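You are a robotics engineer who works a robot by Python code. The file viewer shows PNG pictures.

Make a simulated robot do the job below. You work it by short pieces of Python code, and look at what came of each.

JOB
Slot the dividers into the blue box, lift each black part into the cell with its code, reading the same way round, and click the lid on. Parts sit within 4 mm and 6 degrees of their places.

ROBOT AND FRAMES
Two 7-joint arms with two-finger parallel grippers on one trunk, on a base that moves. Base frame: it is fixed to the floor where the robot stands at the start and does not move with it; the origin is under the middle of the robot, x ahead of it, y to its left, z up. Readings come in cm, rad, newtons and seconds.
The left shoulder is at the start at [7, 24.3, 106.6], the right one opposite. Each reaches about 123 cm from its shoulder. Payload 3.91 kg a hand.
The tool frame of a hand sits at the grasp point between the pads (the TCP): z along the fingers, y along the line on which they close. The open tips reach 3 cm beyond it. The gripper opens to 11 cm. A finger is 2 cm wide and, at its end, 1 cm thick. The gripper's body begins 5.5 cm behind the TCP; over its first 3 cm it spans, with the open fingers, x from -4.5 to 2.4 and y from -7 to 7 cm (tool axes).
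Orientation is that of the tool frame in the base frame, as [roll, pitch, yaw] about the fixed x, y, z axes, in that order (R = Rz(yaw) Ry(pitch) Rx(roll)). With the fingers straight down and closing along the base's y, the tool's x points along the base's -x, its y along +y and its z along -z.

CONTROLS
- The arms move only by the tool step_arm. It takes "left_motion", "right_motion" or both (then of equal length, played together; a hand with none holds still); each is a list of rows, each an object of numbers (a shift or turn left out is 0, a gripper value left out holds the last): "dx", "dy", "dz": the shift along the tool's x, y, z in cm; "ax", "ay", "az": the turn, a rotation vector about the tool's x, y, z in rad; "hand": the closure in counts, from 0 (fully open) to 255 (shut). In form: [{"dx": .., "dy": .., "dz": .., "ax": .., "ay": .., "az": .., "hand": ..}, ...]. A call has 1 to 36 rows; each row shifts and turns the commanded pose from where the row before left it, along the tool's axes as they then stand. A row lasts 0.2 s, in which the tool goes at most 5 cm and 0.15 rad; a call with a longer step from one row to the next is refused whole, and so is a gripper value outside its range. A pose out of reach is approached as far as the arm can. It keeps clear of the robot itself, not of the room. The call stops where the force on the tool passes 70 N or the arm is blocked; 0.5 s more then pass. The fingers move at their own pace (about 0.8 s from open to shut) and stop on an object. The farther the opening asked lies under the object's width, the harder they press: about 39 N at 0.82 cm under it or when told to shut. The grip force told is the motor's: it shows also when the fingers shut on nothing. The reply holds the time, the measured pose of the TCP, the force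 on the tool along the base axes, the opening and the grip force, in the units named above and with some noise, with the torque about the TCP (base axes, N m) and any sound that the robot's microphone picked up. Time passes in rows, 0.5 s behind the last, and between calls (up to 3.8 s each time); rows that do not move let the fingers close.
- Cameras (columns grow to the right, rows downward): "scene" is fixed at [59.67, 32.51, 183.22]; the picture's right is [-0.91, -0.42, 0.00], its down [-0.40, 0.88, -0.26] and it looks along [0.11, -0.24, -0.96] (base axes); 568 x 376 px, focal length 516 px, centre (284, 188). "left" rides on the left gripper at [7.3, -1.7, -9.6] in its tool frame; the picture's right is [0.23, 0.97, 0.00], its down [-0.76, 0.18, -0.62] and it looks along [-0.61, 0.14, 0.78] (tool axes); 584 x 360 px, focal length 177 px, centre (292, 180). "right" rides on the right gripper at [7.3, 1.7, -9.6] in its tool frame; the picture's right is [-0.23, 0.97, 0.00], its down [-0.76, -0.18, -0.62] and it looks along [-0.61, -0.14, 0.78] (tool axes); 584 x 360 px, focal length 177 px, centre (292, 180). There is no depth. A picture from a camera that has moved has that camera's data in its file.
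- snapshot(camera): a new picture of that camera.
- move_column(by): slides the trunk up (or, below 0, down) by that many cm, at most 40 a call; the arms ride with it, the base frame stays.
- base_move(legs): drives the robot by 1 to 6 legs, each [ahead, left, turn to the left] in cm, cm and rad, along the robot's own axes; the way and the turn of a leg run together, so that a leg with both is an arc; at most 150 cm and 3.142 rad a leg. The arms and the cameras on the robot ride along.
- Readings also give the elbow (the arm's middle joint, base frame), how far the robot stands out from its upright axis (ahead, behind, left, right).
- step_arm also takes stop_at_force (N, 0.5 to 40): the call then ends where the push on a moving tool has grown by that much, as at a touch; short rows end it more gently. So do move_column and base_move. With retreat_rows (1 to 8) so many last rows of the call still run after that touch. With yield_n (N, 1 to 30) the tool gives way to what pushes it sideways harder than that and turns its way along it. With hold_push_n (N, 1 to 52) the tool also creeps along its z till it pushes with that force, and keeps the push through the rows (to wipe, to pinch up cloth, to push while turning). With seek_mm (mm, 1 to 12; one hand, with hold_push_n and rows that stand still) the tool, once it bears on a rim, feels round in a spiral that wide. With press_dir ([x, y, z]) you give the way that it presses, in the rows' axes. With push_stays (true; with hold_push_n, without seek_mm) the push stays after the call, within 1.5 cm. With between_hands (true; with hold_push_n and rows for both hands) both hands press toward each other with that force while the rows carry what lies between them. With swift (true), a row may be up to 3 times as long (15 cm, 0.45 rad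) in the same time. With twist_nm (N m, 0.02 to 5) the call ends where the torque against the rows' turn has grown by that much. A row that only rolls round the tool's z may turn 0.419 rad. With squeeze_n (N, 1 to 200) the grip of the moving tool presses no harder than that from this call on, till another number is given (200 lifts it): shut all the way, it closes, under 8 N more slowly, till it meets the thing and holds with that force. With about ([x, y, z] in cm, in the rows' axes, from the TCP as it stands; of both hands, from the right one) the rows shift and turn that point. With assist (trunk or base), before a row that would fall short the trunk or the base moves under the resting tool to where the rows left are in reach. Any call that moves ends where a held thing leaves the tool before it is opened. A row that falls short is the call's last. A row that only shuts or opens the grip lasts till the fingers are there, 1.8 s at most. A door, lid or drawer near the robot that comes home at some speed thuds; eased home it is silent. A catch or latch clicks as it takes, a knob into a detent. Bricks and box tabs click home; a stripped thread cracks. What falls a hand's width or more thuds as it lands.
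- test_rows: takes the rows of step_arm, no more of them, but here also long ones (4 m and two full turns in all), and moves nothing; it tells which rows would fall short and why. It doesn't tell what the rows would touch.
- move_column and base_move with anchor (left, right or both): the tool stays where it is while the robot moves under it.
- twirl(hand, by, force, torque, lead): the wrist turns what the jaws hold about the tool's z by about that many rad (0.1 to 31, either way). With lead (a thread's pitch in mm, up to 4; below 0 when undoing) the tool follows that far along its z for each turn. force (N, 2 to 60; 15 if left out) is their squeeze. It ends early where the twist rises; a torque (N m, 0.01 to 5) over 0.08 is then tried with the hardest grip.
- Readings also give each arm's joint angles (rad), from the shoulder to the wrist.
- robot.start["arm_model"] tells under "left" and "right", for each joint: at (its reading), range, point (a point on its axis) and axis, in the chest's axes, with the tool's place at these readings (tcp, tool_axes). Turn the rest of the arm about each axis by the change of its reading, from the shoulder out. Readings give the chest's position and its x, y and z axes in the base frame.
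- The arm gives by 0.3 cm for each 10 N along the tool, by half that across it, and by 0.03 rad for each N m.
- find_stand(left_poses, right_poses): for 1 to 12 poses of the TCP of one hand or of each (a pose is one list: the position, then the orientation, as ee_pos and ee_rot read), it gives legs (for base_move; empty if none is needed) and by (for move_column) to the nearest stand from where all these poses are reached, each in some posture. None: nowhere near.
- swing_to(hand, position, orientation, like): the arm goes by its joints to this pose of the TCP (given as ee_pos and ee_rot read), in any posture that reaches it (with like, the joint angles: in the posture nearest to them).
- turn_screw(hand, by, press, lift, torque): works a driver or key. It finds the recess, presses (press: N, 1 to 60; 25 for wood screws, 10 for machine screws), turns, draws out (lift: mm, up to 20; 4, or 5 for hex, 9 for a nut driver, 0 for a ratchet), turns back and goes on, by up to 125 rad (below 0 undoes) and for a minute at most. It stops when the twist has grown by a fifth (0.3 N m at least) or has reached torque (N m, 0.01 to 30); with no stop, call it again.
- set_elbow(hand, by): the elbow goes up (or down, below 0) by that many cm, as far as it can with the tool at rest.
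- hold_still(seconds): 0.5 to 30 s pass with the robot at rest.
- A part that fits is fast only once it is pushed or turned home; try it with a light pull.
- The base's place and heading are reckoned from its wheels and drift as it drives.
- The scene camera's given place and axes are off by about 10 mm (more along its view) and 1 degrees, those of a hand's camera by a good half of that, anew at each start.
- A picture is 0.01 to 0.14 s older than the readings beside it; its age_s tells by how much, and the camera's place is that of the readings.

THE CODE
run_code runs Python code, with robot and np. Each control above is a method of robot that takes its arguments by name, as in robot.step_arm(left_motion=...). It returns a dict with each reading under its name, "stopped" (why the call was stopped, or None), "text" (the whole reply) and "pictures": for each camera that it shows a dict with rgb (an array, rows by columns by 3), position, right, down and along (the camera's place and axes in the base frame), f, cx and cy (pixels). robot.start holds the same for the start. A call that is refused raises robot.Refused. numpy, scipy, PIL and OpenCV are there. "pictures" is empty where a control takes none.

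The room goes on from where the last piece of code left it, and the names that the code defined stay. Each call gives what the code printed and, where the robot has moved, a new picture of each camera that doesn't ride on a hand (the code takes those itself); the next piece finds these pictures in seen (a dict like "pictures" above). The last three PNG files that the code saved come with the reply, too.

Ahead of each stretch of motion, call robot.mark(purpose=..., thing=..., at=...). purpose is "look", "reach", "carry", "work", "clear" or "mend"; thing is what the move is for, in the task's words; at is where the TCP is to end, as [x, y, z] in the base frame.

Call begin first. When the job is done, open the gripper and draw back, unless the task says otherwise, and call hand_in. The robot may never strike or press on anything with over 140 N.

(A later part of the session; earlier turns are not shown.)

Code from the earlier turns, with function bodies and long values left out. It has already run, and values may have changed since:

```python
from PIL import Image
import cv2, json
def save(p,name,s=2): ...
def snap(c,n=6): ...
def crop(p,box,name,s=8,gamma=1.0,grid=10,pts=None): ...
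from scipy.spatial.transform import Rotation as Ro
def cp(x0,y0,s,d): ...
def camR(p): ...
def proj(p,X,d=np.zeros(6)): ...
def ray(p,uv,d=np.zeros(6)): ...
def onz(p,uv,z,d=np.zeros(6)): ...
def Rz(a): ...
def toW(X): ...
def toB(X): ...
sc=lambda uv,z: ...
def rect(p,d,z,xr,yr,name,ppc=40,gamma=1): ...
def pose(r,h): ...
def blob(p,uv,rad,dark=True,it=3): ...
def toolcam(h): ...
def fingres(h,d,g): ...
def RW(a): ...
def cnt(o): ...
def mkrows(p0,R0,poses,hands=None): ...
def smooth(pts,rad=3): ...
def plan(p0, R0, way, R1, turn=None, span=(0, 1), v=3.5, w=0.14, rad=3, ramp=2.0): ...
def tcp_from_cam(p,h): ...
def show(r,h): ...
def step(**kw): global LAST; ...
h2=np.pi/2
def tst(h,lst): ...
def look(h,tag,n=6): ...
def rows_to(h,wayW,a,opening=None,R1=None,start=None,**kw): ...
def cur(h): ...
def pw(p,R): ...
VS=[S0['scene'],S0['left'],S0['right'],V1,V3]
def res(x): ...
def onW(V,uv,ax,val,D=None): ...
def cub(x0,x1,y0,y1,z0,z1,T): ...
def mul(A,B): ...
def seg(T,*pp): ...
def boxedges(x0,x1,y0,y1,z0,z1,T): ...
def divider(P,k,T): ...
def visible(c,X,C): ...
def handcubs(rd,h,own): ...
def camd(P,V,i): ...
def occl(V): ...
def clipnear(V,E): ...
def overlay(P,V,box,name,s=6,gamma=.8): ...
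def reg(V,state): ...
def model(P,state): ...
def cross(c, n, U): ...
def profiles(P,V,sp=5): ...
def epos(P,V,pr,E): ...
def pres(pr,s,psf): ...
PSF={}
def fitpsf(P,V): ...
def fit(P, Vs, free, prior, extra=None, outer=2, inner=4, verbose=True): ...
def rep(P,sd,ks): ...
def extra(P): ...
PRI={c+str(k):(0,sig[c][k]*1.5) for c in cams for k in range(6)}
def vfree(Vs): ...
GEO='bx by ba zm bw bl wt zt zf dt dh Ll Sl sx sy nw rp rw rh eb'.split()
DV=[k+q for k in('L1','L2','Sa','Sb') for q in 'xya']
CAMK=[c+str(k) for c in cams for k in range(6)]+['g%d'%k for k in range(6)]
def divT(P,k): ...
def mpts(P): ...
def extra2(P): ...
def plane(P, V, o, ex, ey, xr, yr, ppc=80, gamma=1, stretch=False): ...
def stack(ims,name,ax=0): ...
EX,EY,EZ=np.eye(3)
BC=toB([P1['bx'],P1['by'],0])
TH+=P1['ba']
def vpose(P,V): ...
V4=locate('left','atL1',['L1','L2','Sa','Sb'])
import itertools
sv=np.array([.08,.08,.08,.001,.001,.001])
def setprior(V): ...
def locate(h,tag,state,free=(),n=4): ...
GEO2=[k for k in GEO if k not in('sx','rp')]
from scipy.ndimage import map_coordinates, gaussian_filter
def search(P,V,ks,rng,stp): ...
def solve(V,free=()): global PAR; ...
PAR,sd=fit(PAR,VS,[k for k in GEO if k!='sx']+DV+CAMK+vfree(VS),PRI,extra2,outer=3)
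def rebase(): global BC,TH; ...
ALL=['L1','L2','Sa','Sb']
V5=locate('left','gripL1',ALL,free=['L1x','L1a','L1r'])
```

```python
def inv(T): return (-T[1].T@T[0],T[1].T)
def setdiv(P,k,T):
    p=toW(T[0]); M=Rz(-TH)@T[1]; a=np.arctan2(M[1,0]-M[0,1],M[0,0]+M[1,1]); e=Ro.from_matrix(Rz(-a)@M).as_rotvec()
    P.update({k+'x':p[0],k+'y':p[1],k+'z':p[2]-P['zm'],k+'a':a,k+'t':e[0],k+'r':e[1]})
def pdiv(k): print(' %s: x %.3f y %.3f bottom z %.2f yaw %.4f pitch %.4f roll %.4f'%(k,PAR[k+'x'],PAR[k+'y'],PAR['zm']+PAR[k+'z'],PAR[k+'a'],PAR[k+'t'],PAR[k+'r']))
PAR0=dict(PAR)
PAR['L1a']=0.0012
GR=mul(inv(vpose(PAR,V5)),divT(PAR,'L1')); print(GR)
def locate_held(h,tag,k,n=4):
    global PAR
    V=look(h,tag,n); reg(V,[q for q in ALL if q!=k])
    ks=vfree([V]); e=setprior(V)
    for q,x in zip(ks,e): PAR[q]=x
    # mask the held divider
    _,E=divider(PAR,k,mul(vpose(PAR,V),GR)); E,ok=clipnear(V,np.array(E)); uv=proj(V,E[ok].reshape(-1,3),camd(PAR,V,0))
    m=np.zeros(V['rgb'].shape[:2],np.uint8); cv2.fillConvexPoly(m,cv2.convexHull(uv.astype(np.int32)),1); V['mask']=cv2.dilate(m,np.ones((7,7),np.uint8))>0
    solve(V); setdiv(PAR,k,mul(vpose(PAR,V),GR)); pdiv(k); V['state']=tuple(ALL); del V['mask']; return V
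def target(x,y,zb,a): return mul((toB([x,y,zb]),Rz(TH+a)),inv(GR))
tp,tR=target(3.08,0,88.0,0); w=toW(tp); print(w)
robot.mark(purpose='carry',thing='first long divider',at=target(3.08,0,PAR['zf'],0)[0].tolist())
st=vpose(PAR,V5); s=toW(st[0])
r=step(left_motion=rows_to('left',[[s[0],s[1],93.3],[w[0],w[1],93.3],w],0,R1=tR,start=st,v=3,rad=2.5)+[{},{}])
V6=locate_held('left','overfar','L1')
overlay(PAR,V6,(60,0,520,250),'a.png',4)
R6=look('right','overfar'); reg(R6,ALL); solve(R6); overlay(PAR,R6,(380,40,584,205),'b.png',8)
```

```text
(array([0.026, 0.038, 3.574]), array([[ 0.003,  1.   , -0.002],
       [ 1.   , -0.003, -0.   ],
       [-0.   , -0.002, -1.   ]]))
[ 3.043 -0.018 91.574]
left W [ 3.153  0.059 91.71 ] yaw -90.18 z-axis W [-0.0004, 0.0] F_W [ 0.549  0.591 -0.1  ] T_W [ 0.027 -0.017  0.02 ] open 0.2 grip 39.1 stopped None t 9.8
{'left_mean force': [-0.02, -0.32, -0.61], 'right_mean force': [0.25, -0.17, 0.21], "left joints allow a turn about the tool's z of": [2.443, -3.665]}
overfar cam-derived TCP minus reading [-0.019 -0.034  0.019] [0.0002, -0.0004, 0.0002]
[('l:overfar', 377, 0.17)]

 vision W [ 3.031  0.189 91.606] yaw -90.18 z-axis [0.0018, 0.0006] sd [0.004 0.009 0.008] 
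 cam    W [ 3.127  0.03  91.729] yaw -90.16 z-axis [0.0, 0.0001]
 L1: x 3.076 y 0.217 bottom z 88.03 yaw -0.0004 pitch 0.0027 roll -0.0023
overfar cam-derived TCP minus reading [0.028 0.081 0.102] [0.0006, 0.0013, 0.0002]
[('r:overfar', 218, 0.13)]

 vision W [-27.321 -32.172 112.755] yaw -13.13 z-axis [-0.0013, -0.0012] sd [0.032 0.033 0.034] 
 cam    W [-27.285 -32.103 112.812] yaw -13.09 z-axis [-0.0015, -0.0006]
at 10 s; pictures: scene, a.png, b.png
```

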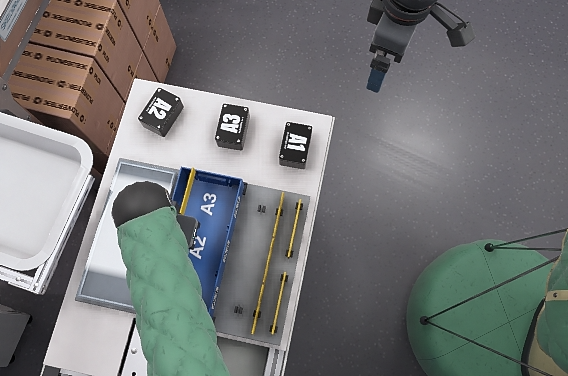

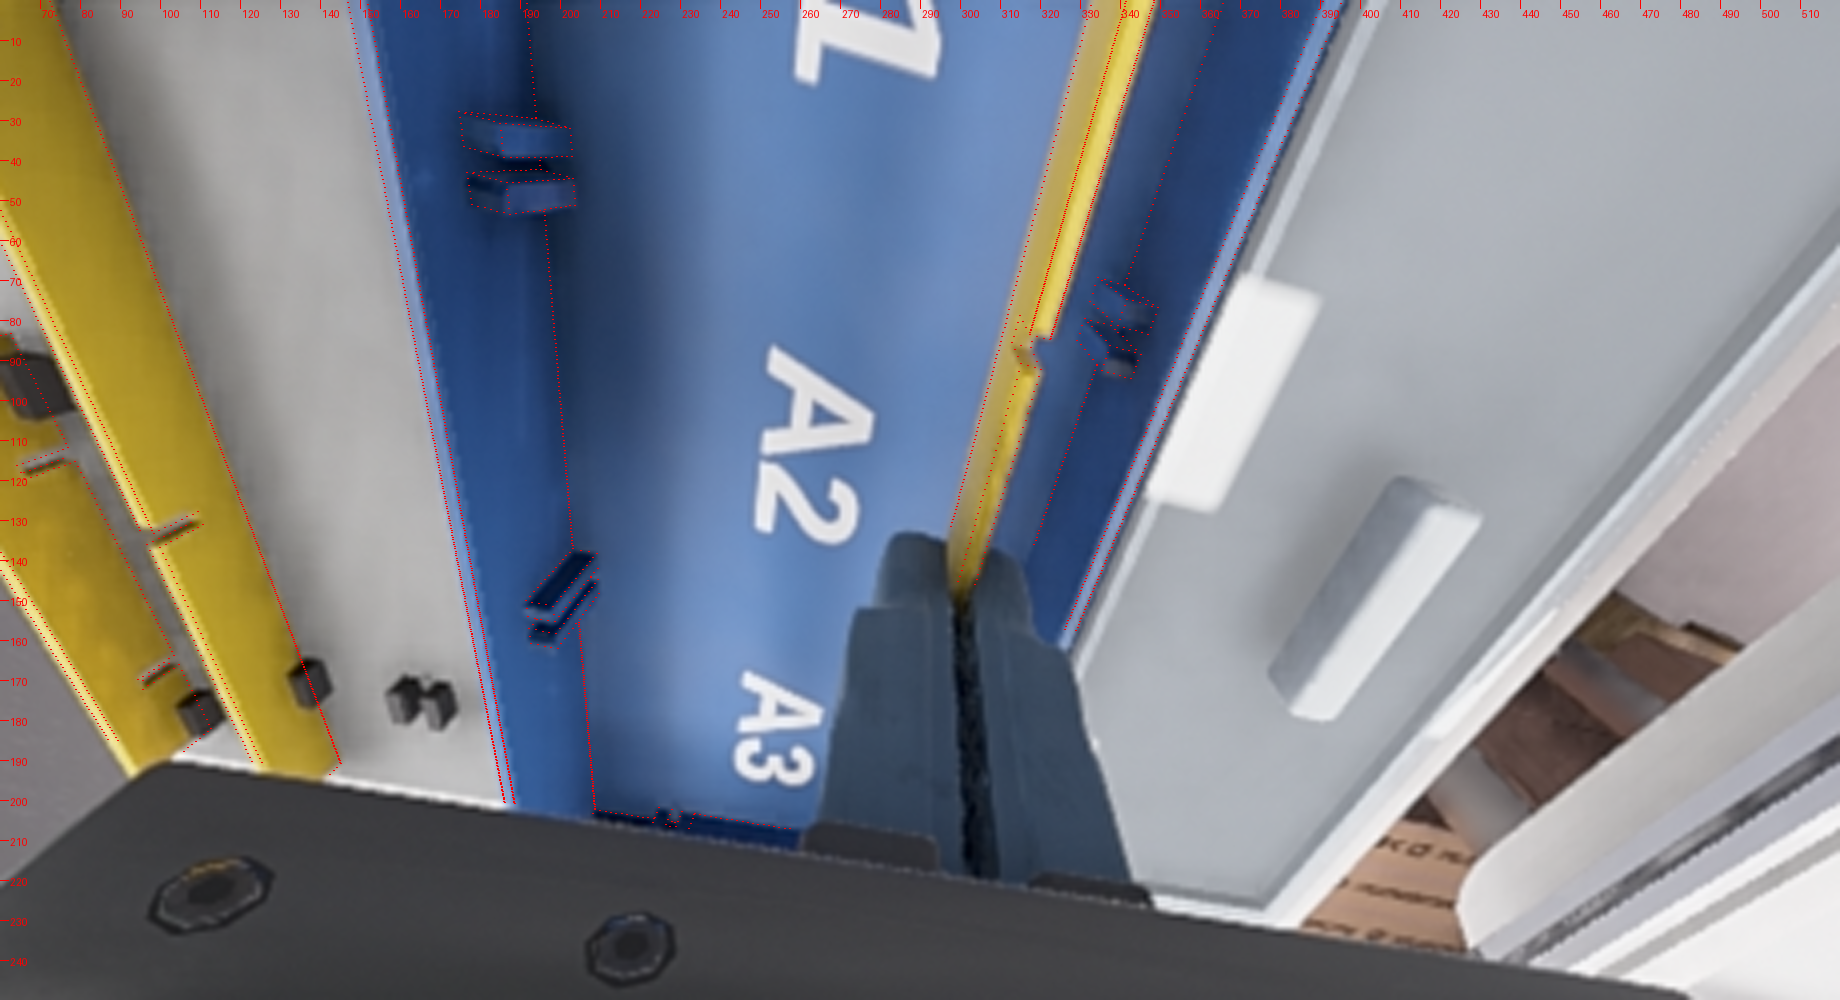

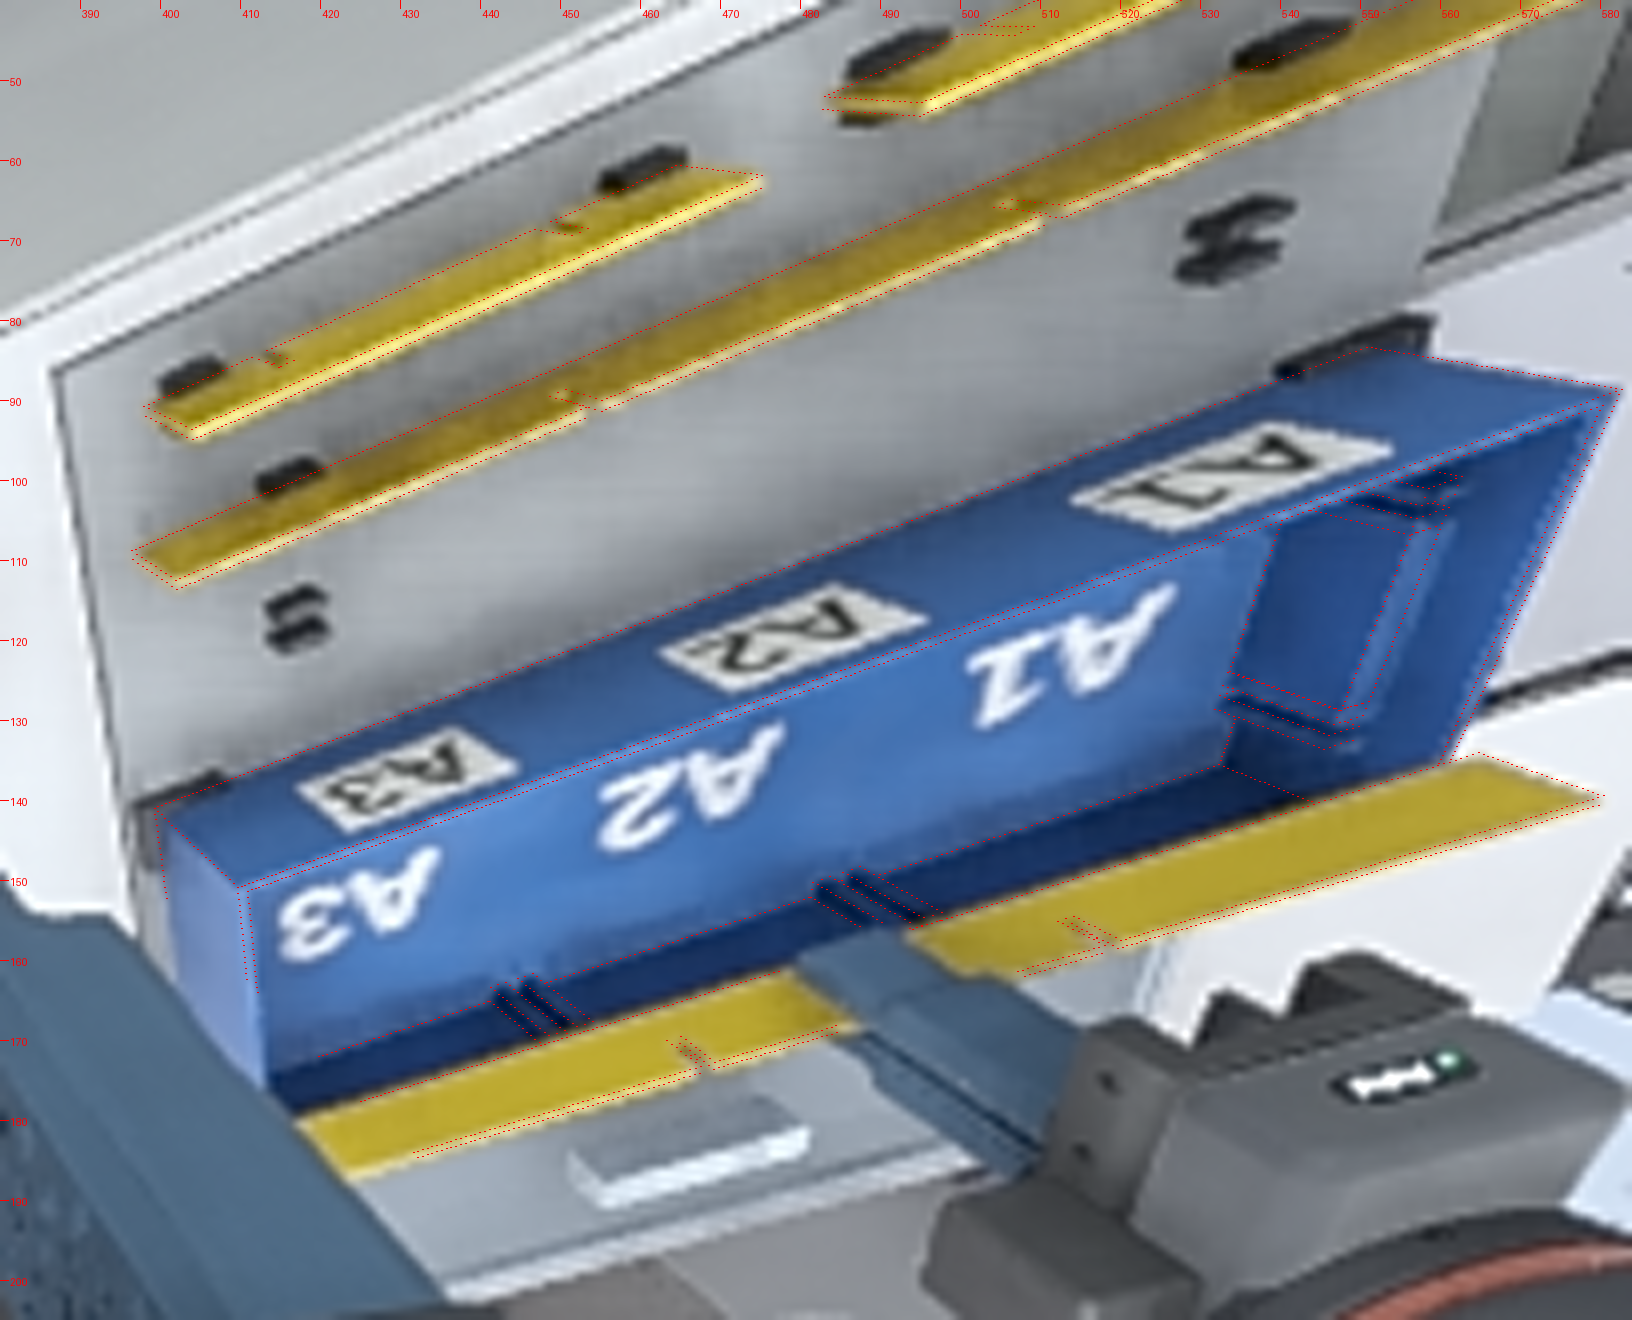

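```python
def letters(P,V,ppc=25):
    xs=np.arange(-2.5,2.5,1/ppc); ys=np.arange(-12.5,12.5,1/ppc); X,Y=np.meshgrid(xs,ys)
    Wp=toB([P['bx'],P['by'],0])+np.stack([X,Y,np.full_like(X,P['zf']+0.02)],-1)@Rz(TH+P['ba']).T
    d=camd(P,V,0); uv=proj(V,Wp,d); H,W=V['rgb'].shape[:2]
    a=cv2.remap(V['rgb'][...,0].astype(np.float32),(uv[...,0]-.5).astype(np.float32),(uv[...,1]-.5).astype(np.float32),cv2.INTER_CUBIC)
    Q=dict(P);Q.update(V.get('P',{}))
    vis=visible(ray(V,(0,0),d)[0],Wp.reshape(-1,3),model(Q,V['state'])[0]+occl(V)).reshape(X.shape)&(uv[...,0]>1)&(uv[...,0]<W-1)&(uv[...,1]>1)&(uv[...,1]<H-1)
    out={}
    for nm,y0 in(('1',8.8),('2',0),('3',-8.8)):
        reg_=(np.abs(Y-y0)<2.8)&(np.abs(X)<1.8)&vis
        if reg_.sum()<1000: continue
        th=(np.percentile(a[reg_],40)+np.percentile(a[reg_],94))/2
        n,lab,stt,cen=cv2.connectedComponentsWithStats(((a>th)&reg_).astype(np.uint8))
        for i in range(1,n):
            m=lab==i
            if m.sum()/ppc**2<1.0 or (cv2.dilate(m.astype(np.uint8),np.ones((3,3),np.uint8))>0)[~reg_].any(): continue
            c=np.array([X[m].mean(),Y[m].mean()]); out[('A' if c[1]>y0 else 'n')+nm]=(c,proj(V,Wp[m].mean(0),d),m.sum()/ppc**2)
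    return out
for V in VS+[V5]: V['P']={k:PAR0[k] for k in PAR0 if k[:2] in ALL}
for V in VS+[V5,V6]: print(V['cam'],V['tag'],{k:(v[0].round(2).tolist(),round(float(v[2]),1)) for k,v in letters(PAR,V).items()})
C6=look('scene','overfar'); reg(C6,ALL); overlay(PAR,C6,(165,155,250,215),'a.png',14)
stack([plane(PAR,V6,[PAR['L2x']+.13,0,0],EY,EZ,(-8,7),(82,86),100),plane(PAR,V6,[-5.25,0,0],EY,EZ,(-8,7),(82,87),100,0.6),plane(PAR,V6,[0,0,85.8],EY,EX,(-8,7),(-7,-4),100,0.6),plane(PAR,V6,[0,0,85.8],EY,EX,(-8,7),(4,7),100,0.6)],'b.png')
```

```text
scene start {'n1': ([-0.16, 7.51], 2.0), 'A1': ([-0.13, 9.74], 2.8), 'n2': ([-0.08, -1.32], 2.6), 'A2': ([-0.15, 0.95], 2.8), 'n3': ([-0.03, -10.19], 2.3), 'A3': ([-0.11, -7.86], 2.9)}
left start {'n1': ([-0.01, 7.5], 2.4), 'A1': ([-0.02, 9.74], 3.5)}
right start {'A1': ([-0.02, 8.95], 6.8), 'n2': ([0.01, -0.01], 7.4), 'A3': ([0.07, -8.78], 7.0)}
left way1 {}
left aboveL1b {'n1': ([-0.08, 7.55], 2.1), 'n2': ([-0.0, -1.32], 2.7), 'A2': ([-0.05, 0.96], 2.9)}
left atL1 {'n1': ([-0.06, 7.55], 2.1), 'n2': ([0.03, -1.32], 2.6), 'A2': ([-0.03, 0.95], 2.9)}
left gripL1 {'n1': ([-0.06, 7.55], 2.1), 'n2': ([0.02, -1.32], 2.6), 'A2': ([-0.03, 0.95], 2.9)}
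left overfar {'n2': ([-0.09, -1.3], 2.6), 'A2': ([-0.14, 0.97], 2.9), 'A3': ([-0.11, -7.87], 3.1)}
at 10 s; pictures: a.png, b.png
```

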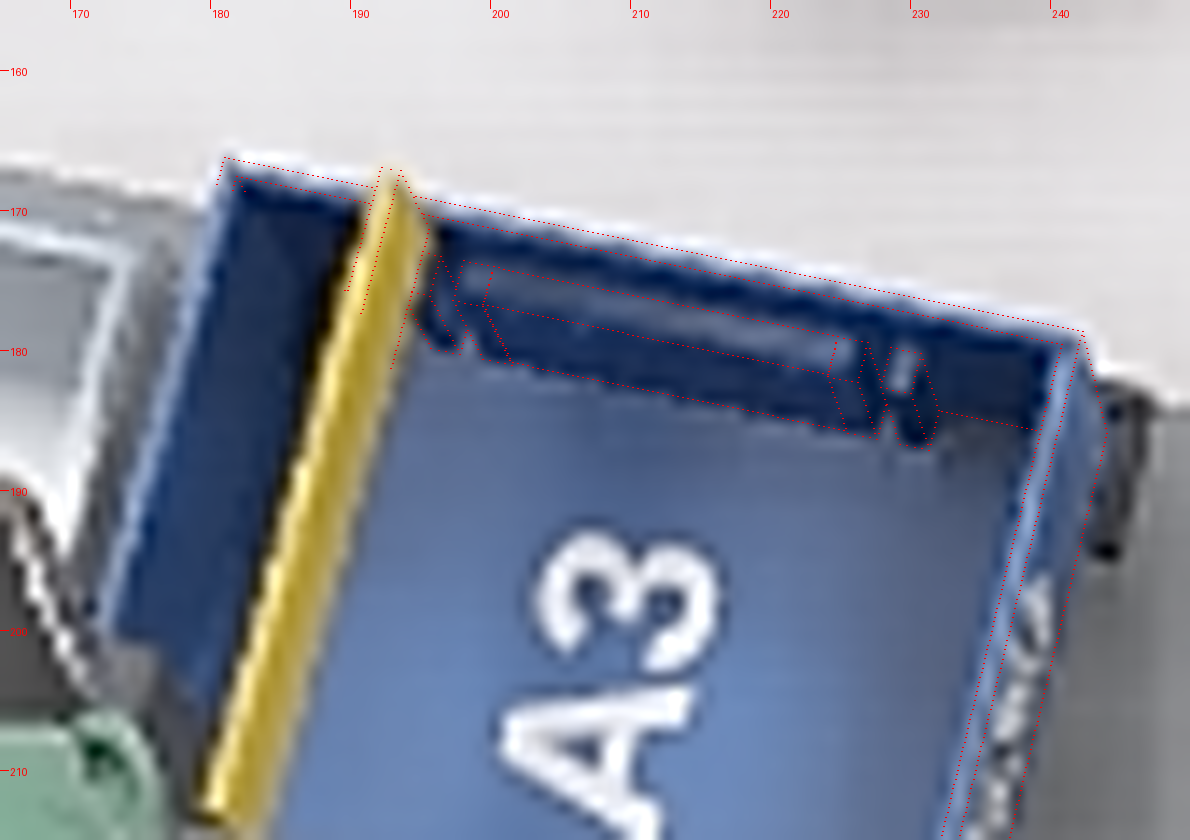

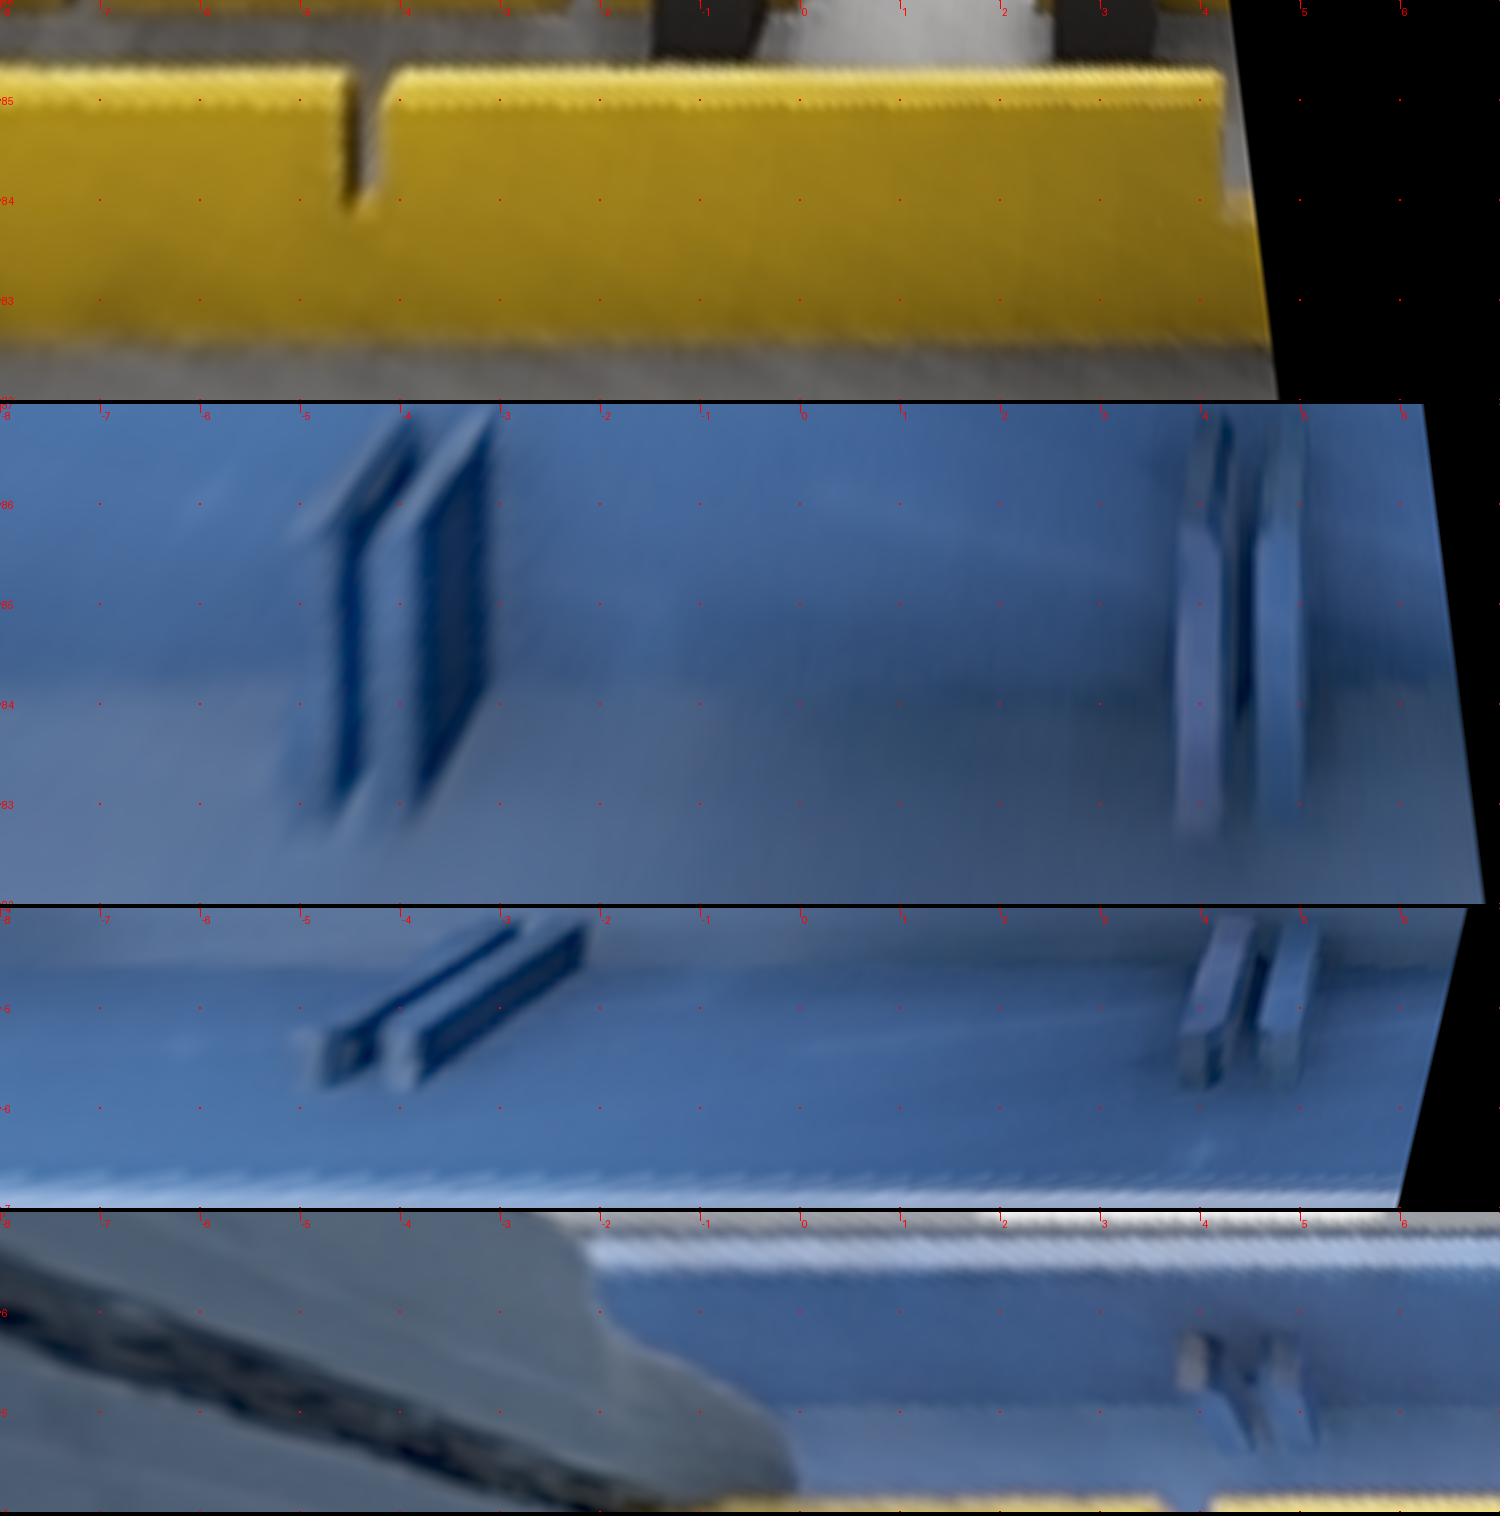

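```python
def nudge(h,V,k,x,y,zb,a,n=2,gain=1.0,rot=True,still=2):
    p,R=vpose(PAR,V); tp,tR=target(x,y,zb,a)
    if not rot: tp=p+toB([x,y,zb])-mul((p,R),GR)[0]; tR=R
    d=tp-p; d[:2]*=gain; e=Ro.from_matrix(tR@R.T).as_rotvec()*gain
    ps=[(p+np.r_[d[:2],d[2]*(i+1)/n],Ro.from_rotvec(e).as_matrix()@R) for i in range(n)]
    return mkrows(p,R,ps)+[{}]*still
r=step(left_motion=nudge('left',V6,'L1',3.08,0.03,87.75,0,rot=False),stop_at_force=3)
V7=locate_held('left','rimfar','L1')
print({k:v[0].round(2).tolist() for k,v in letters(PAR,V7).items()})
```

```text
left W [ 3.066 -0.229 91.31 ] yaw -90.18 z-axis W [-0.0004, 0.0] F_W [ 0.818  0.425 -0.8  ] T_W [0.002 0.01  0.01 ] open 0.2 grip 38.6 stopped None t 10.8
{'left_mean force': [0.01, -0.25, -0.35], 'right_mean force': [0.5, 0.3, 0.09], "left joints allow a turn about the tool's z of": [2.443, -3.665]}
rimfar cam-derived TCP minus reading [ 0.044 -0.092  0.093] [-0.0012, 0.0016, -0.001]
[('l:rimfar', 394, 0.16)]

 vision W [ 3.061 -0.101 91.24 ] yaw -90.18 z-axis [0.0015, 0.0005] sd [0.004 0.008 0.007] 
 cam    W [ 3.087 -0.329 91.403] yaw -90.24 z-axis [-0.0022, -0.0009]
 L1: x 3.105 y -0.074 bottom z 87.67 yaw -0.0004 pitch 0.0026 roll -0.0020
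{'n2': [-0.09, -1.3], 'A2': [-0.13, 0.98], 'A3': [-0.12, -7.87]}
at 11 s; pictures: scene
```

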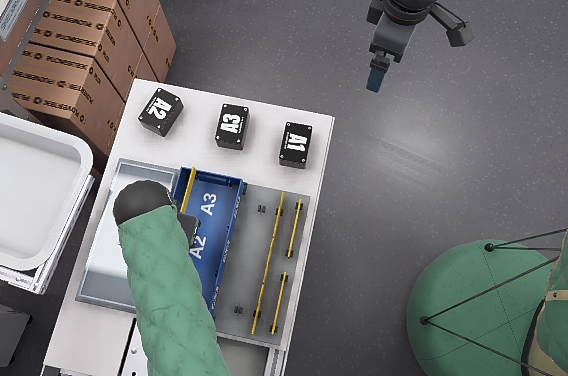

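```python
def descend(h,V,dxy,zs):
    p,R=vpose(PAR,V); o=np.r_[dxy,0]@Rz(TH).T
    return mkrows(p,R,[(p+o+[0,0,-z],R) for z in zs])
r=step(left_motion=descend('left',V7,[-0.02,0.07],[0,0.1,0.3,0.6,1.0,1.4,1.7,2.0,2.4,2.8,3.2,3.6,4.0,4.3,4.6,4.8,5.0,5.15]),stop_at_force=5)
V8=locate_held('left','infar','L1')
overlay(PAR,V8,(60,0,520,250),'a.png',4)
R8=look('right','infar'); reg(R8,ALL); solve(R8); overlay(PAR,R8,(380,40,584,205),'b.png',8)
```

```text
left W [ 3.019 -0.208 86.68 ] yaw -90.18 z-axis W [-0.0004, -0.002] F_W [-0.058  0.63   2.8  ] T_W [ 0.092 -0.001  0.04 ] open 0.2 grip 39.3 stopped stopped in row 18 (left hand): the force on the tool changed by as much as was asked; the commanded pose now lies on the row's line, as far along as the tool got t 15.0
{"left joints allow a turn about the tool's z of": [2.443, -3.491], 'stopped in row 18 (left hand)': "the force on the tool changed by as much as was asked; the commanded pose now lies on the row's line, as far along as the tool got"}
infar cam-derived TCP minus reading [ 0.121 -0.056 -0.019] [-0.0, 0.0008, -0.0001]
[('l:infar', 324, 0.15)]

 vision W [ 3.069 -0.052 86.562] yaw -90.20 z-axis [0.0003, -0.0023] sd [0.003 0.005 0.004] 
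 cam    W [ 3.125 -0.29  86.661] yaw -90.18 z-axis [-0.0012, -0.0018]
 L1: x 3.109 y -0.035 bottom z 82.99 yaw -0.0007 pitch -0.0002 roll -0.0008
infar cam-derived TCP minus reading [0.022 0.092 0.107] [0.0006, 0.002, 0.0002]
[('r:infar', 207, 0.12)]

 vision W [-27.249 -32.142 112.67 ] yaw -13.13 z-axis [-0.0023, -0.0006] sd [0.034 0.034 0.035] 
 cam    W [-27.24  -32.103 112.777] yaw -13.09 z-axis [-0.0022, -0.0005]
at 15 s; pictures: scene, a.png, b.png
```

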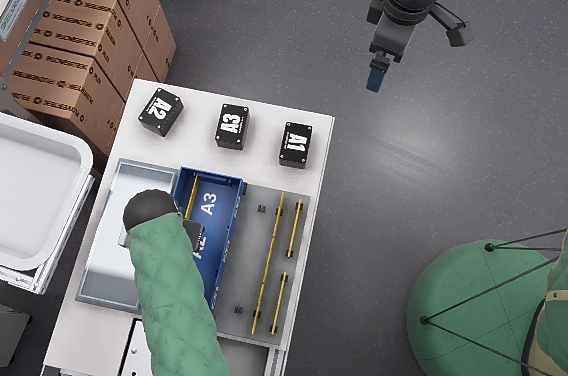

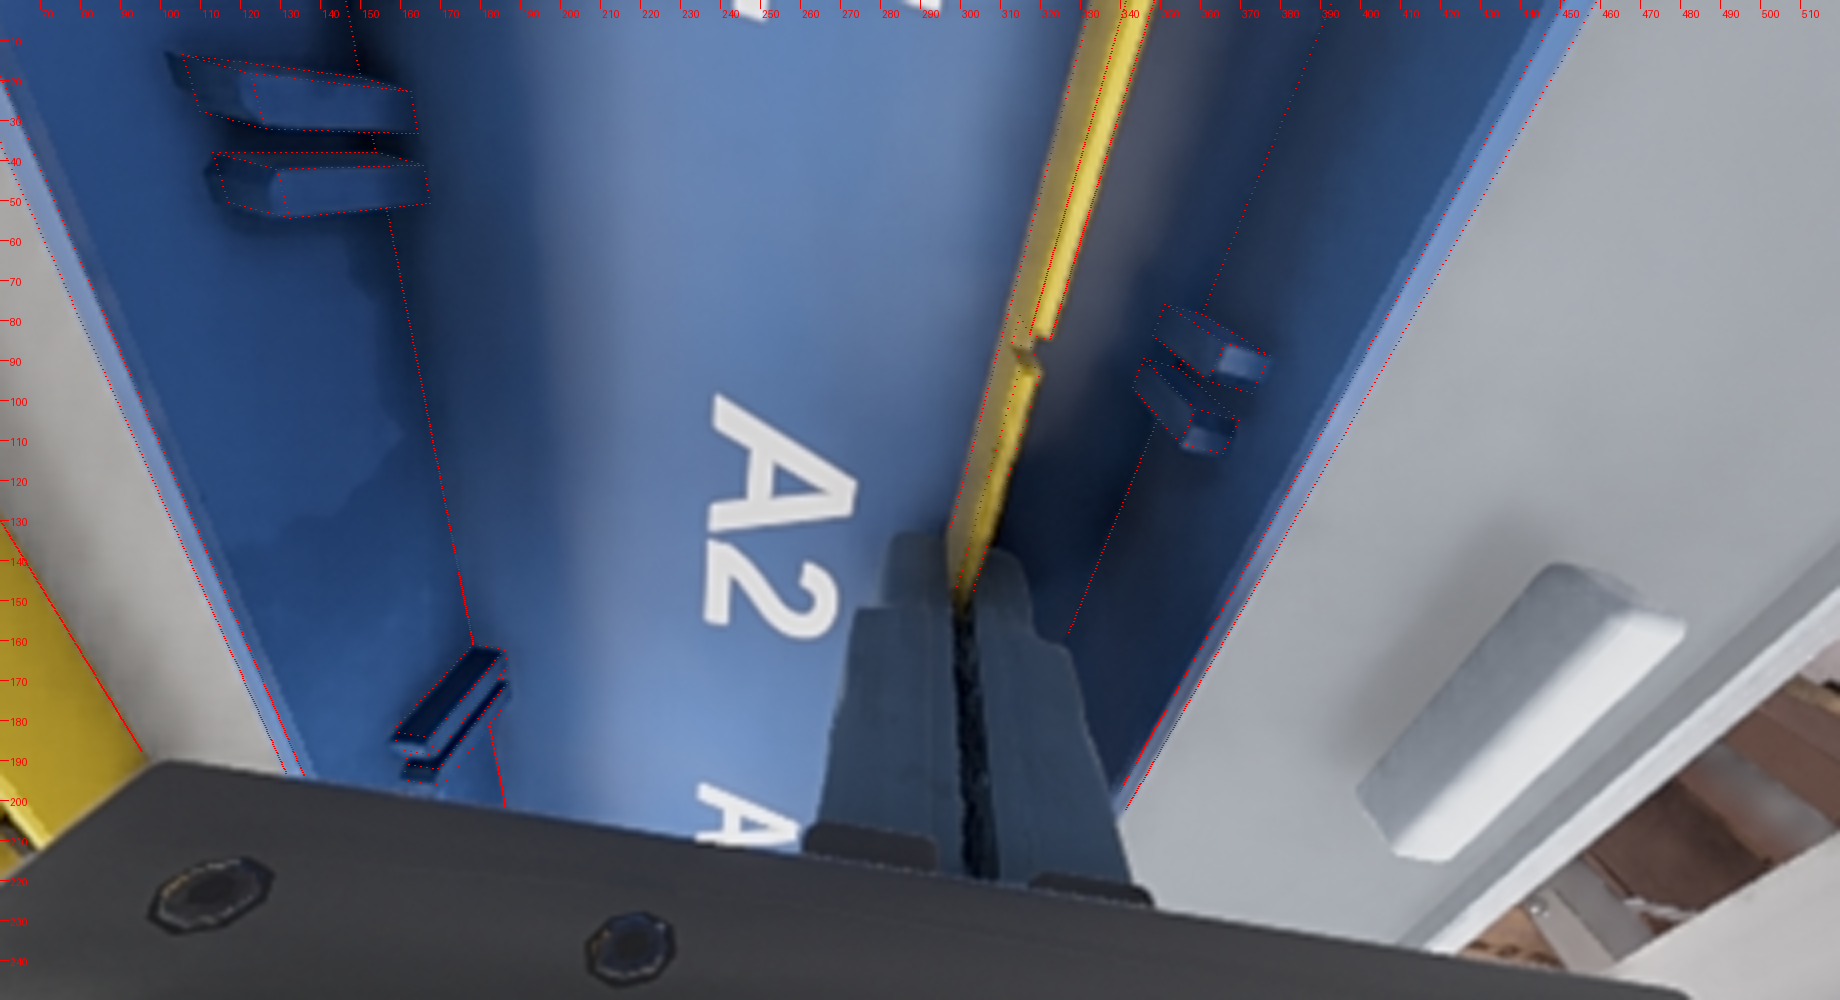

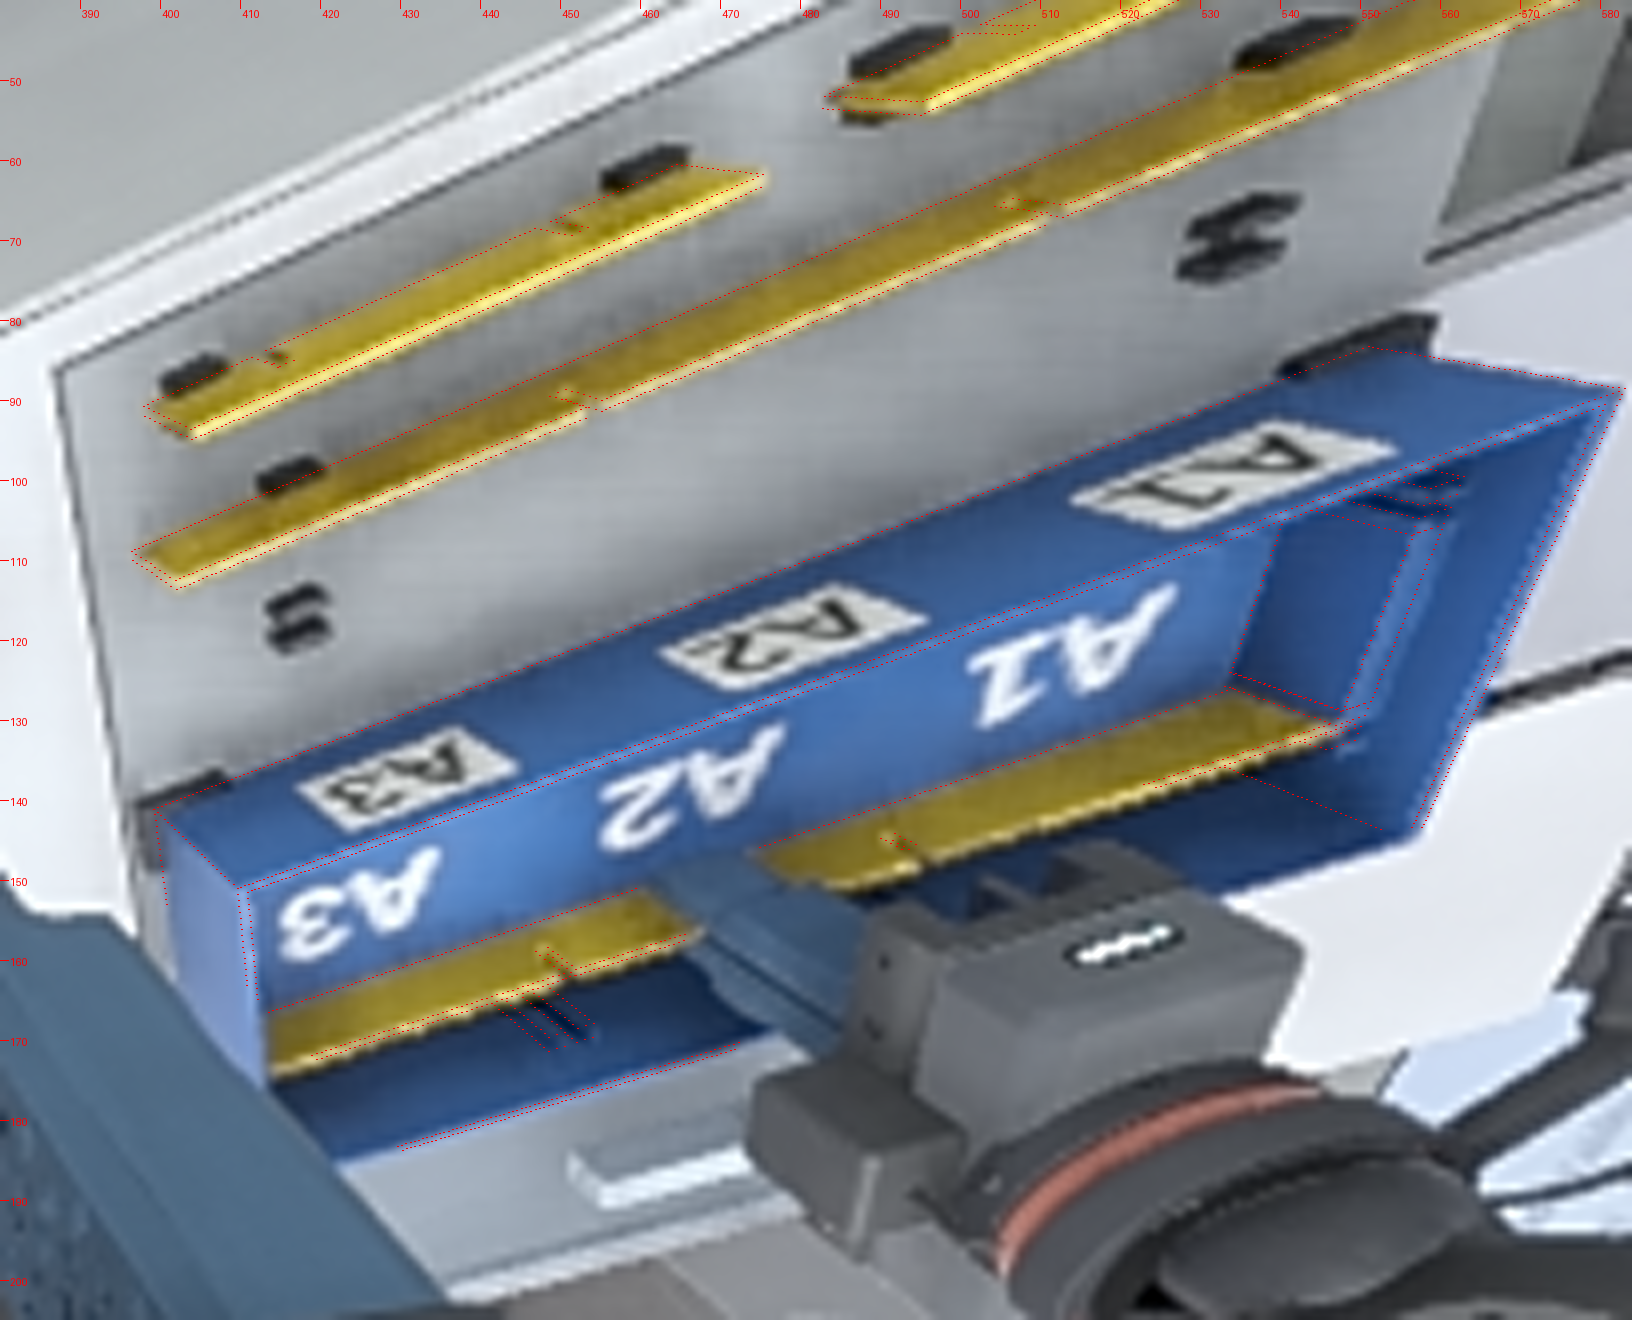

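```python
robot.mark(purpose='work',thing='first long divider',at=(vpose(PAR,V8)[0]-[0,0,.1]).tolist())
r=step(left_motion=[dict(dz=0.15)]*4,stop_at_force=12)
V9=locate_held('left','pressfar','L1')
print(cv2.phaseCorrelate(V8['rgb'][60:120,305:335,0].copy(),V9['rgb'][60:120,305:335,0].copy()))
for V in (V6,V7,V8,V9):
    Q=dict(PAR); setdiv(Q,'L1',mul(vpose(PAR,V),GR)); V['P']={k:Q[k] for k in Q if k[:2] in ALL}
```

```text
left W [ 3.    -0.245 86.68 ] yaw -90.18 z-axis W [-0.0004, -0.002] F_W [1.133 0.454 2.   ] T_W [ 0.172 -0.009  0.03 ] open 0.2 grip 39.0 stopped stopped in row 4 (left hand): the force on the tool changed by as much as was asked; the commanded pose now lies on the row's line, as far along as the tool got t 16.6
{"left joints allow a turn about the tool's z of": [2.443, -3.491], 'stopped in row 4 (left hand)': "the force on the tool changed by as much as was asked; the commanded pose now lies on the row's line, as far along as the tool got"}
pressfar cam-derived TCP minus reading [ 0.128 -0.053 -0.019] [0.0002, 0.0003, 0.0001]
[('l:pressfar', 325, 0.15)]

 vision W [ 3.063 -0.054 86.562] yaw -90.18 z-axis [0.0008, -0.0019] sd [0.003 0.005 0.004] 
 cam    W [ 3.113 -0.325 86.661] yaw -90.17 z-axis [-0.0007, -0.0017]
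 L1: x 3.104 y -0.035 bottom z 82.99 yaw -0.0005 pitch 0.0002 roll -0.0013
((0.023951939947570722, 0.036588364471217716), 0.998503801292499)
at 17 s; pictures: scene
```

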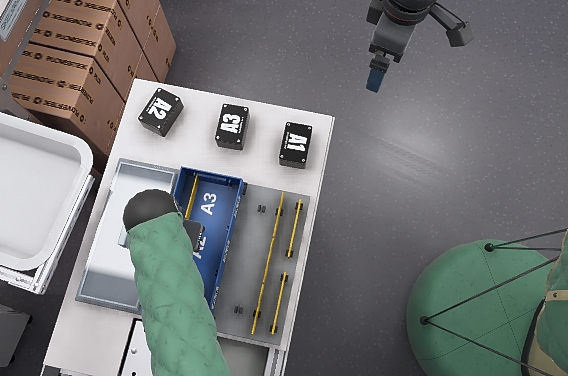

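```python
PAR.update(L1x=3.09,L1a=0.,L1t=0.,L1r=0.)
st=vpose(PAR,V9); s=toW(st[0]); g=[PAR['L2x'],PAR['L2y'],86.25]
robot.mark(purpose='clear',thing='first long divider',at=st[0].tolist())
r=step(left_motion=[dict(hand=cnt(1.8))])
robot.mark(purpose='reach',thing='second long divider',at=toB(g).tolist())
r=step(left_motion=rows_to('left',[[s[0],s[1],92.8],[g[0],g[1],92.8],g],-h2,start=st,v=3,rad=3)+[{},{}])
V10=locate('left','atL2',ALL)
overlay(PAR,V10,(130,0,584,250),'a.png',4)
```

```text
left W [ 2.933 -0.137 86.51 ] yaw -90.18 z-axis W [-0.0004, -0.002] F_W [-0.039 -0.607 -0.4  ] T_W [-0.036 -0.022  0.02 ] open 1.8 grip 0.2 stopped None t 17.3
{'left_mean force': [-0.12, 0.13, 0.51], 'right_mean force': [-0.38, 0.08, 0.13], "left joints allow a turn about the tool's z of": [2.443, -3.491]}
left W [-14.245  -0.132  86.32 ] yaw -90.18 z-axis W [-0.0004, -0.002] F_W [ 0.292 -0.068  0.8  ] T_W [ 0.005 -0.022  0.02 ] open 1.8 grip 0.0 stopped None t 20.3
{'left_mean force': [-0.03, 0.37, 0.01], 'right_mean force': [0.26, 0.03, 0.0], "left joints allow a turn about the tool's z of": [2.618, -3.316]}
atL2 cam-derived TCP minus reading [ 0.035 -0.1    0.063] [-0.0013, -0.0, -0.0008]
[('l:atL2', 383, 0.21)]

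 vision W [-14.194   0.016  86.24 ] yaw -90.16 z-axis [-0.0044, -0.0014] sd [0.005 0.011 0.008] 
 cam    W [-14.234  -0.237  86.383] yaw -90.22 z-axis [-0.0007, -0.0032]
at 20 s; pictures: scene, a.png
```

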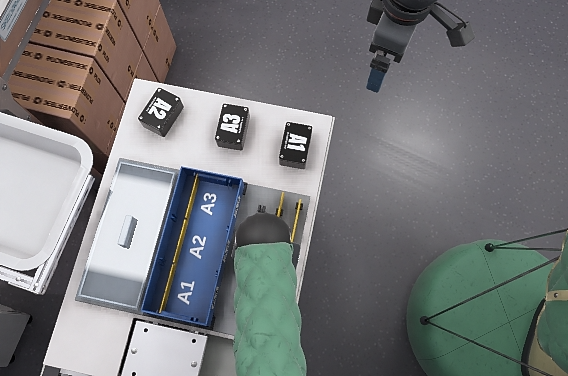

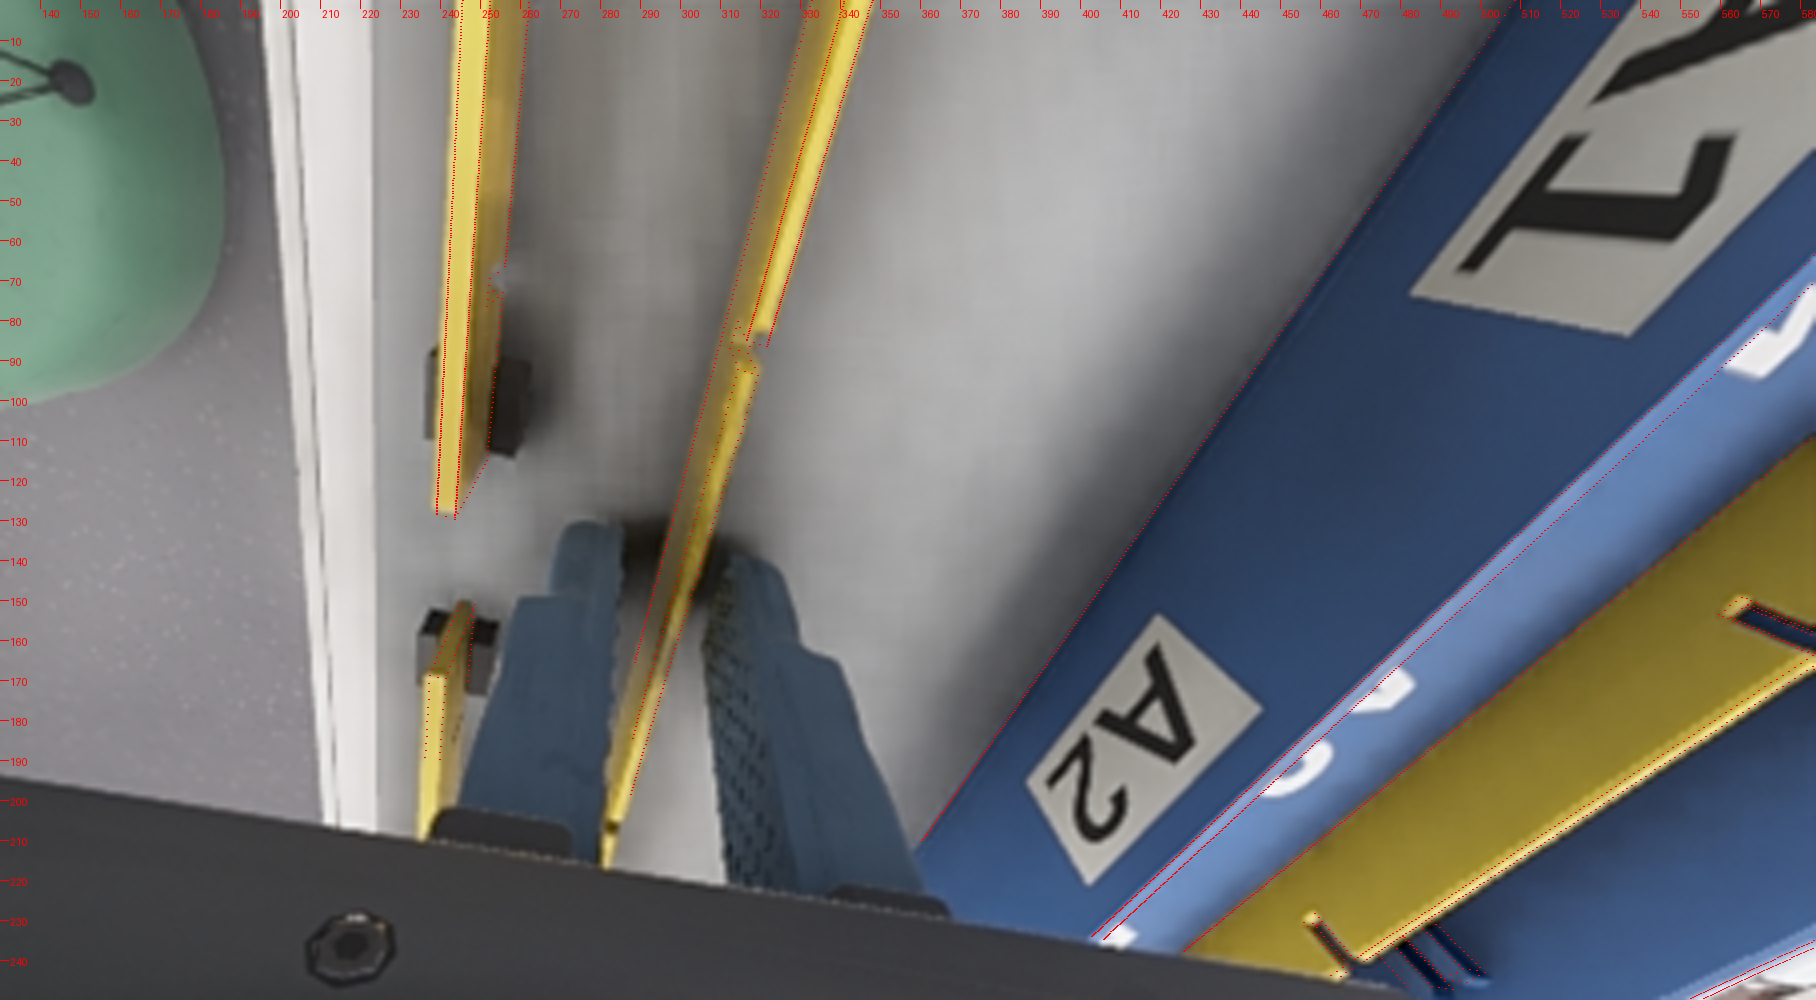

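```python
V10['P']={k:PAR[k] for k in PAR if k[:2] in ALL}
r=step(left_motion=[dict(hand=255)])
V11=locate('left','gripL2',['L2','Sa','Sb']); V11['P']=V10['P']
def heldview(V,G_,k,ppc=200,yr=(3,6)):
    T=mul(vpose(PAR,V),G_); o=toW(T[0]+T[1]@[0,0,PAR['dh']]); M=Rz(-TH)@T[1]
    return plane(PAR,V,o,M[:,1],M[:,0],yr,(-.8,.6),ppc)
GR1=GR; GR=mul(inv(vpose(PAR,V11)),divT(PAR,'L2')); print(GR)
stack([heldview(V5,GR1,'L1',300),heldview(V7,GR1,'L1',300),heldview(V11,GR,'L2',300)],'a.png')
Image.fromarray(plane(PAR,V11,[0,0,PAR['zm']+PAR['dh']],EY,EX,(-7,7),(-19,-13),100)).save('b.png')
```

```text
left W [-14.23   -0.156  86.37 ] yaw -90.18 z-axis W [-0.0016, -0.002] F_W [0.532 0.081 0.3  ] T_W [-0.077 -0.023  0.   ] open 0.2 grip 39.1 stopped None t 20.9
{'left_mean force': [-0.09, 0.02, 0.41], 'right_mean force': [0.23, -0.1, -0.05], "left joints allow a turn about the tool's z of": [2.618, -3.316]}
gripL2 cam-derived TCP minus reading [-0.032 -0.063 -0.088] [-0.0005, 0.0011, -0.0]
[('l:gripL2', 365, 0.15)]

 vision W [-14.186  -0.068  86.251] yaw -90.12 z-axis [0.0007, -0.0018] sd [0.006 0.01  0.007] 
 cam    W [-14.276  -0.21   86.282] yaw -90.18 z-axis [-0.0028, -0.0023]
(array([0.028, 0.018, 3.635]), array([[ 0.003,  1.   , -0.002],
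       [ 1.   , -0.003,  0.001],
       [ 0.001, -0.002, -1.   ]]))
at 21 s; pictures: scene, a.png, b.png
```

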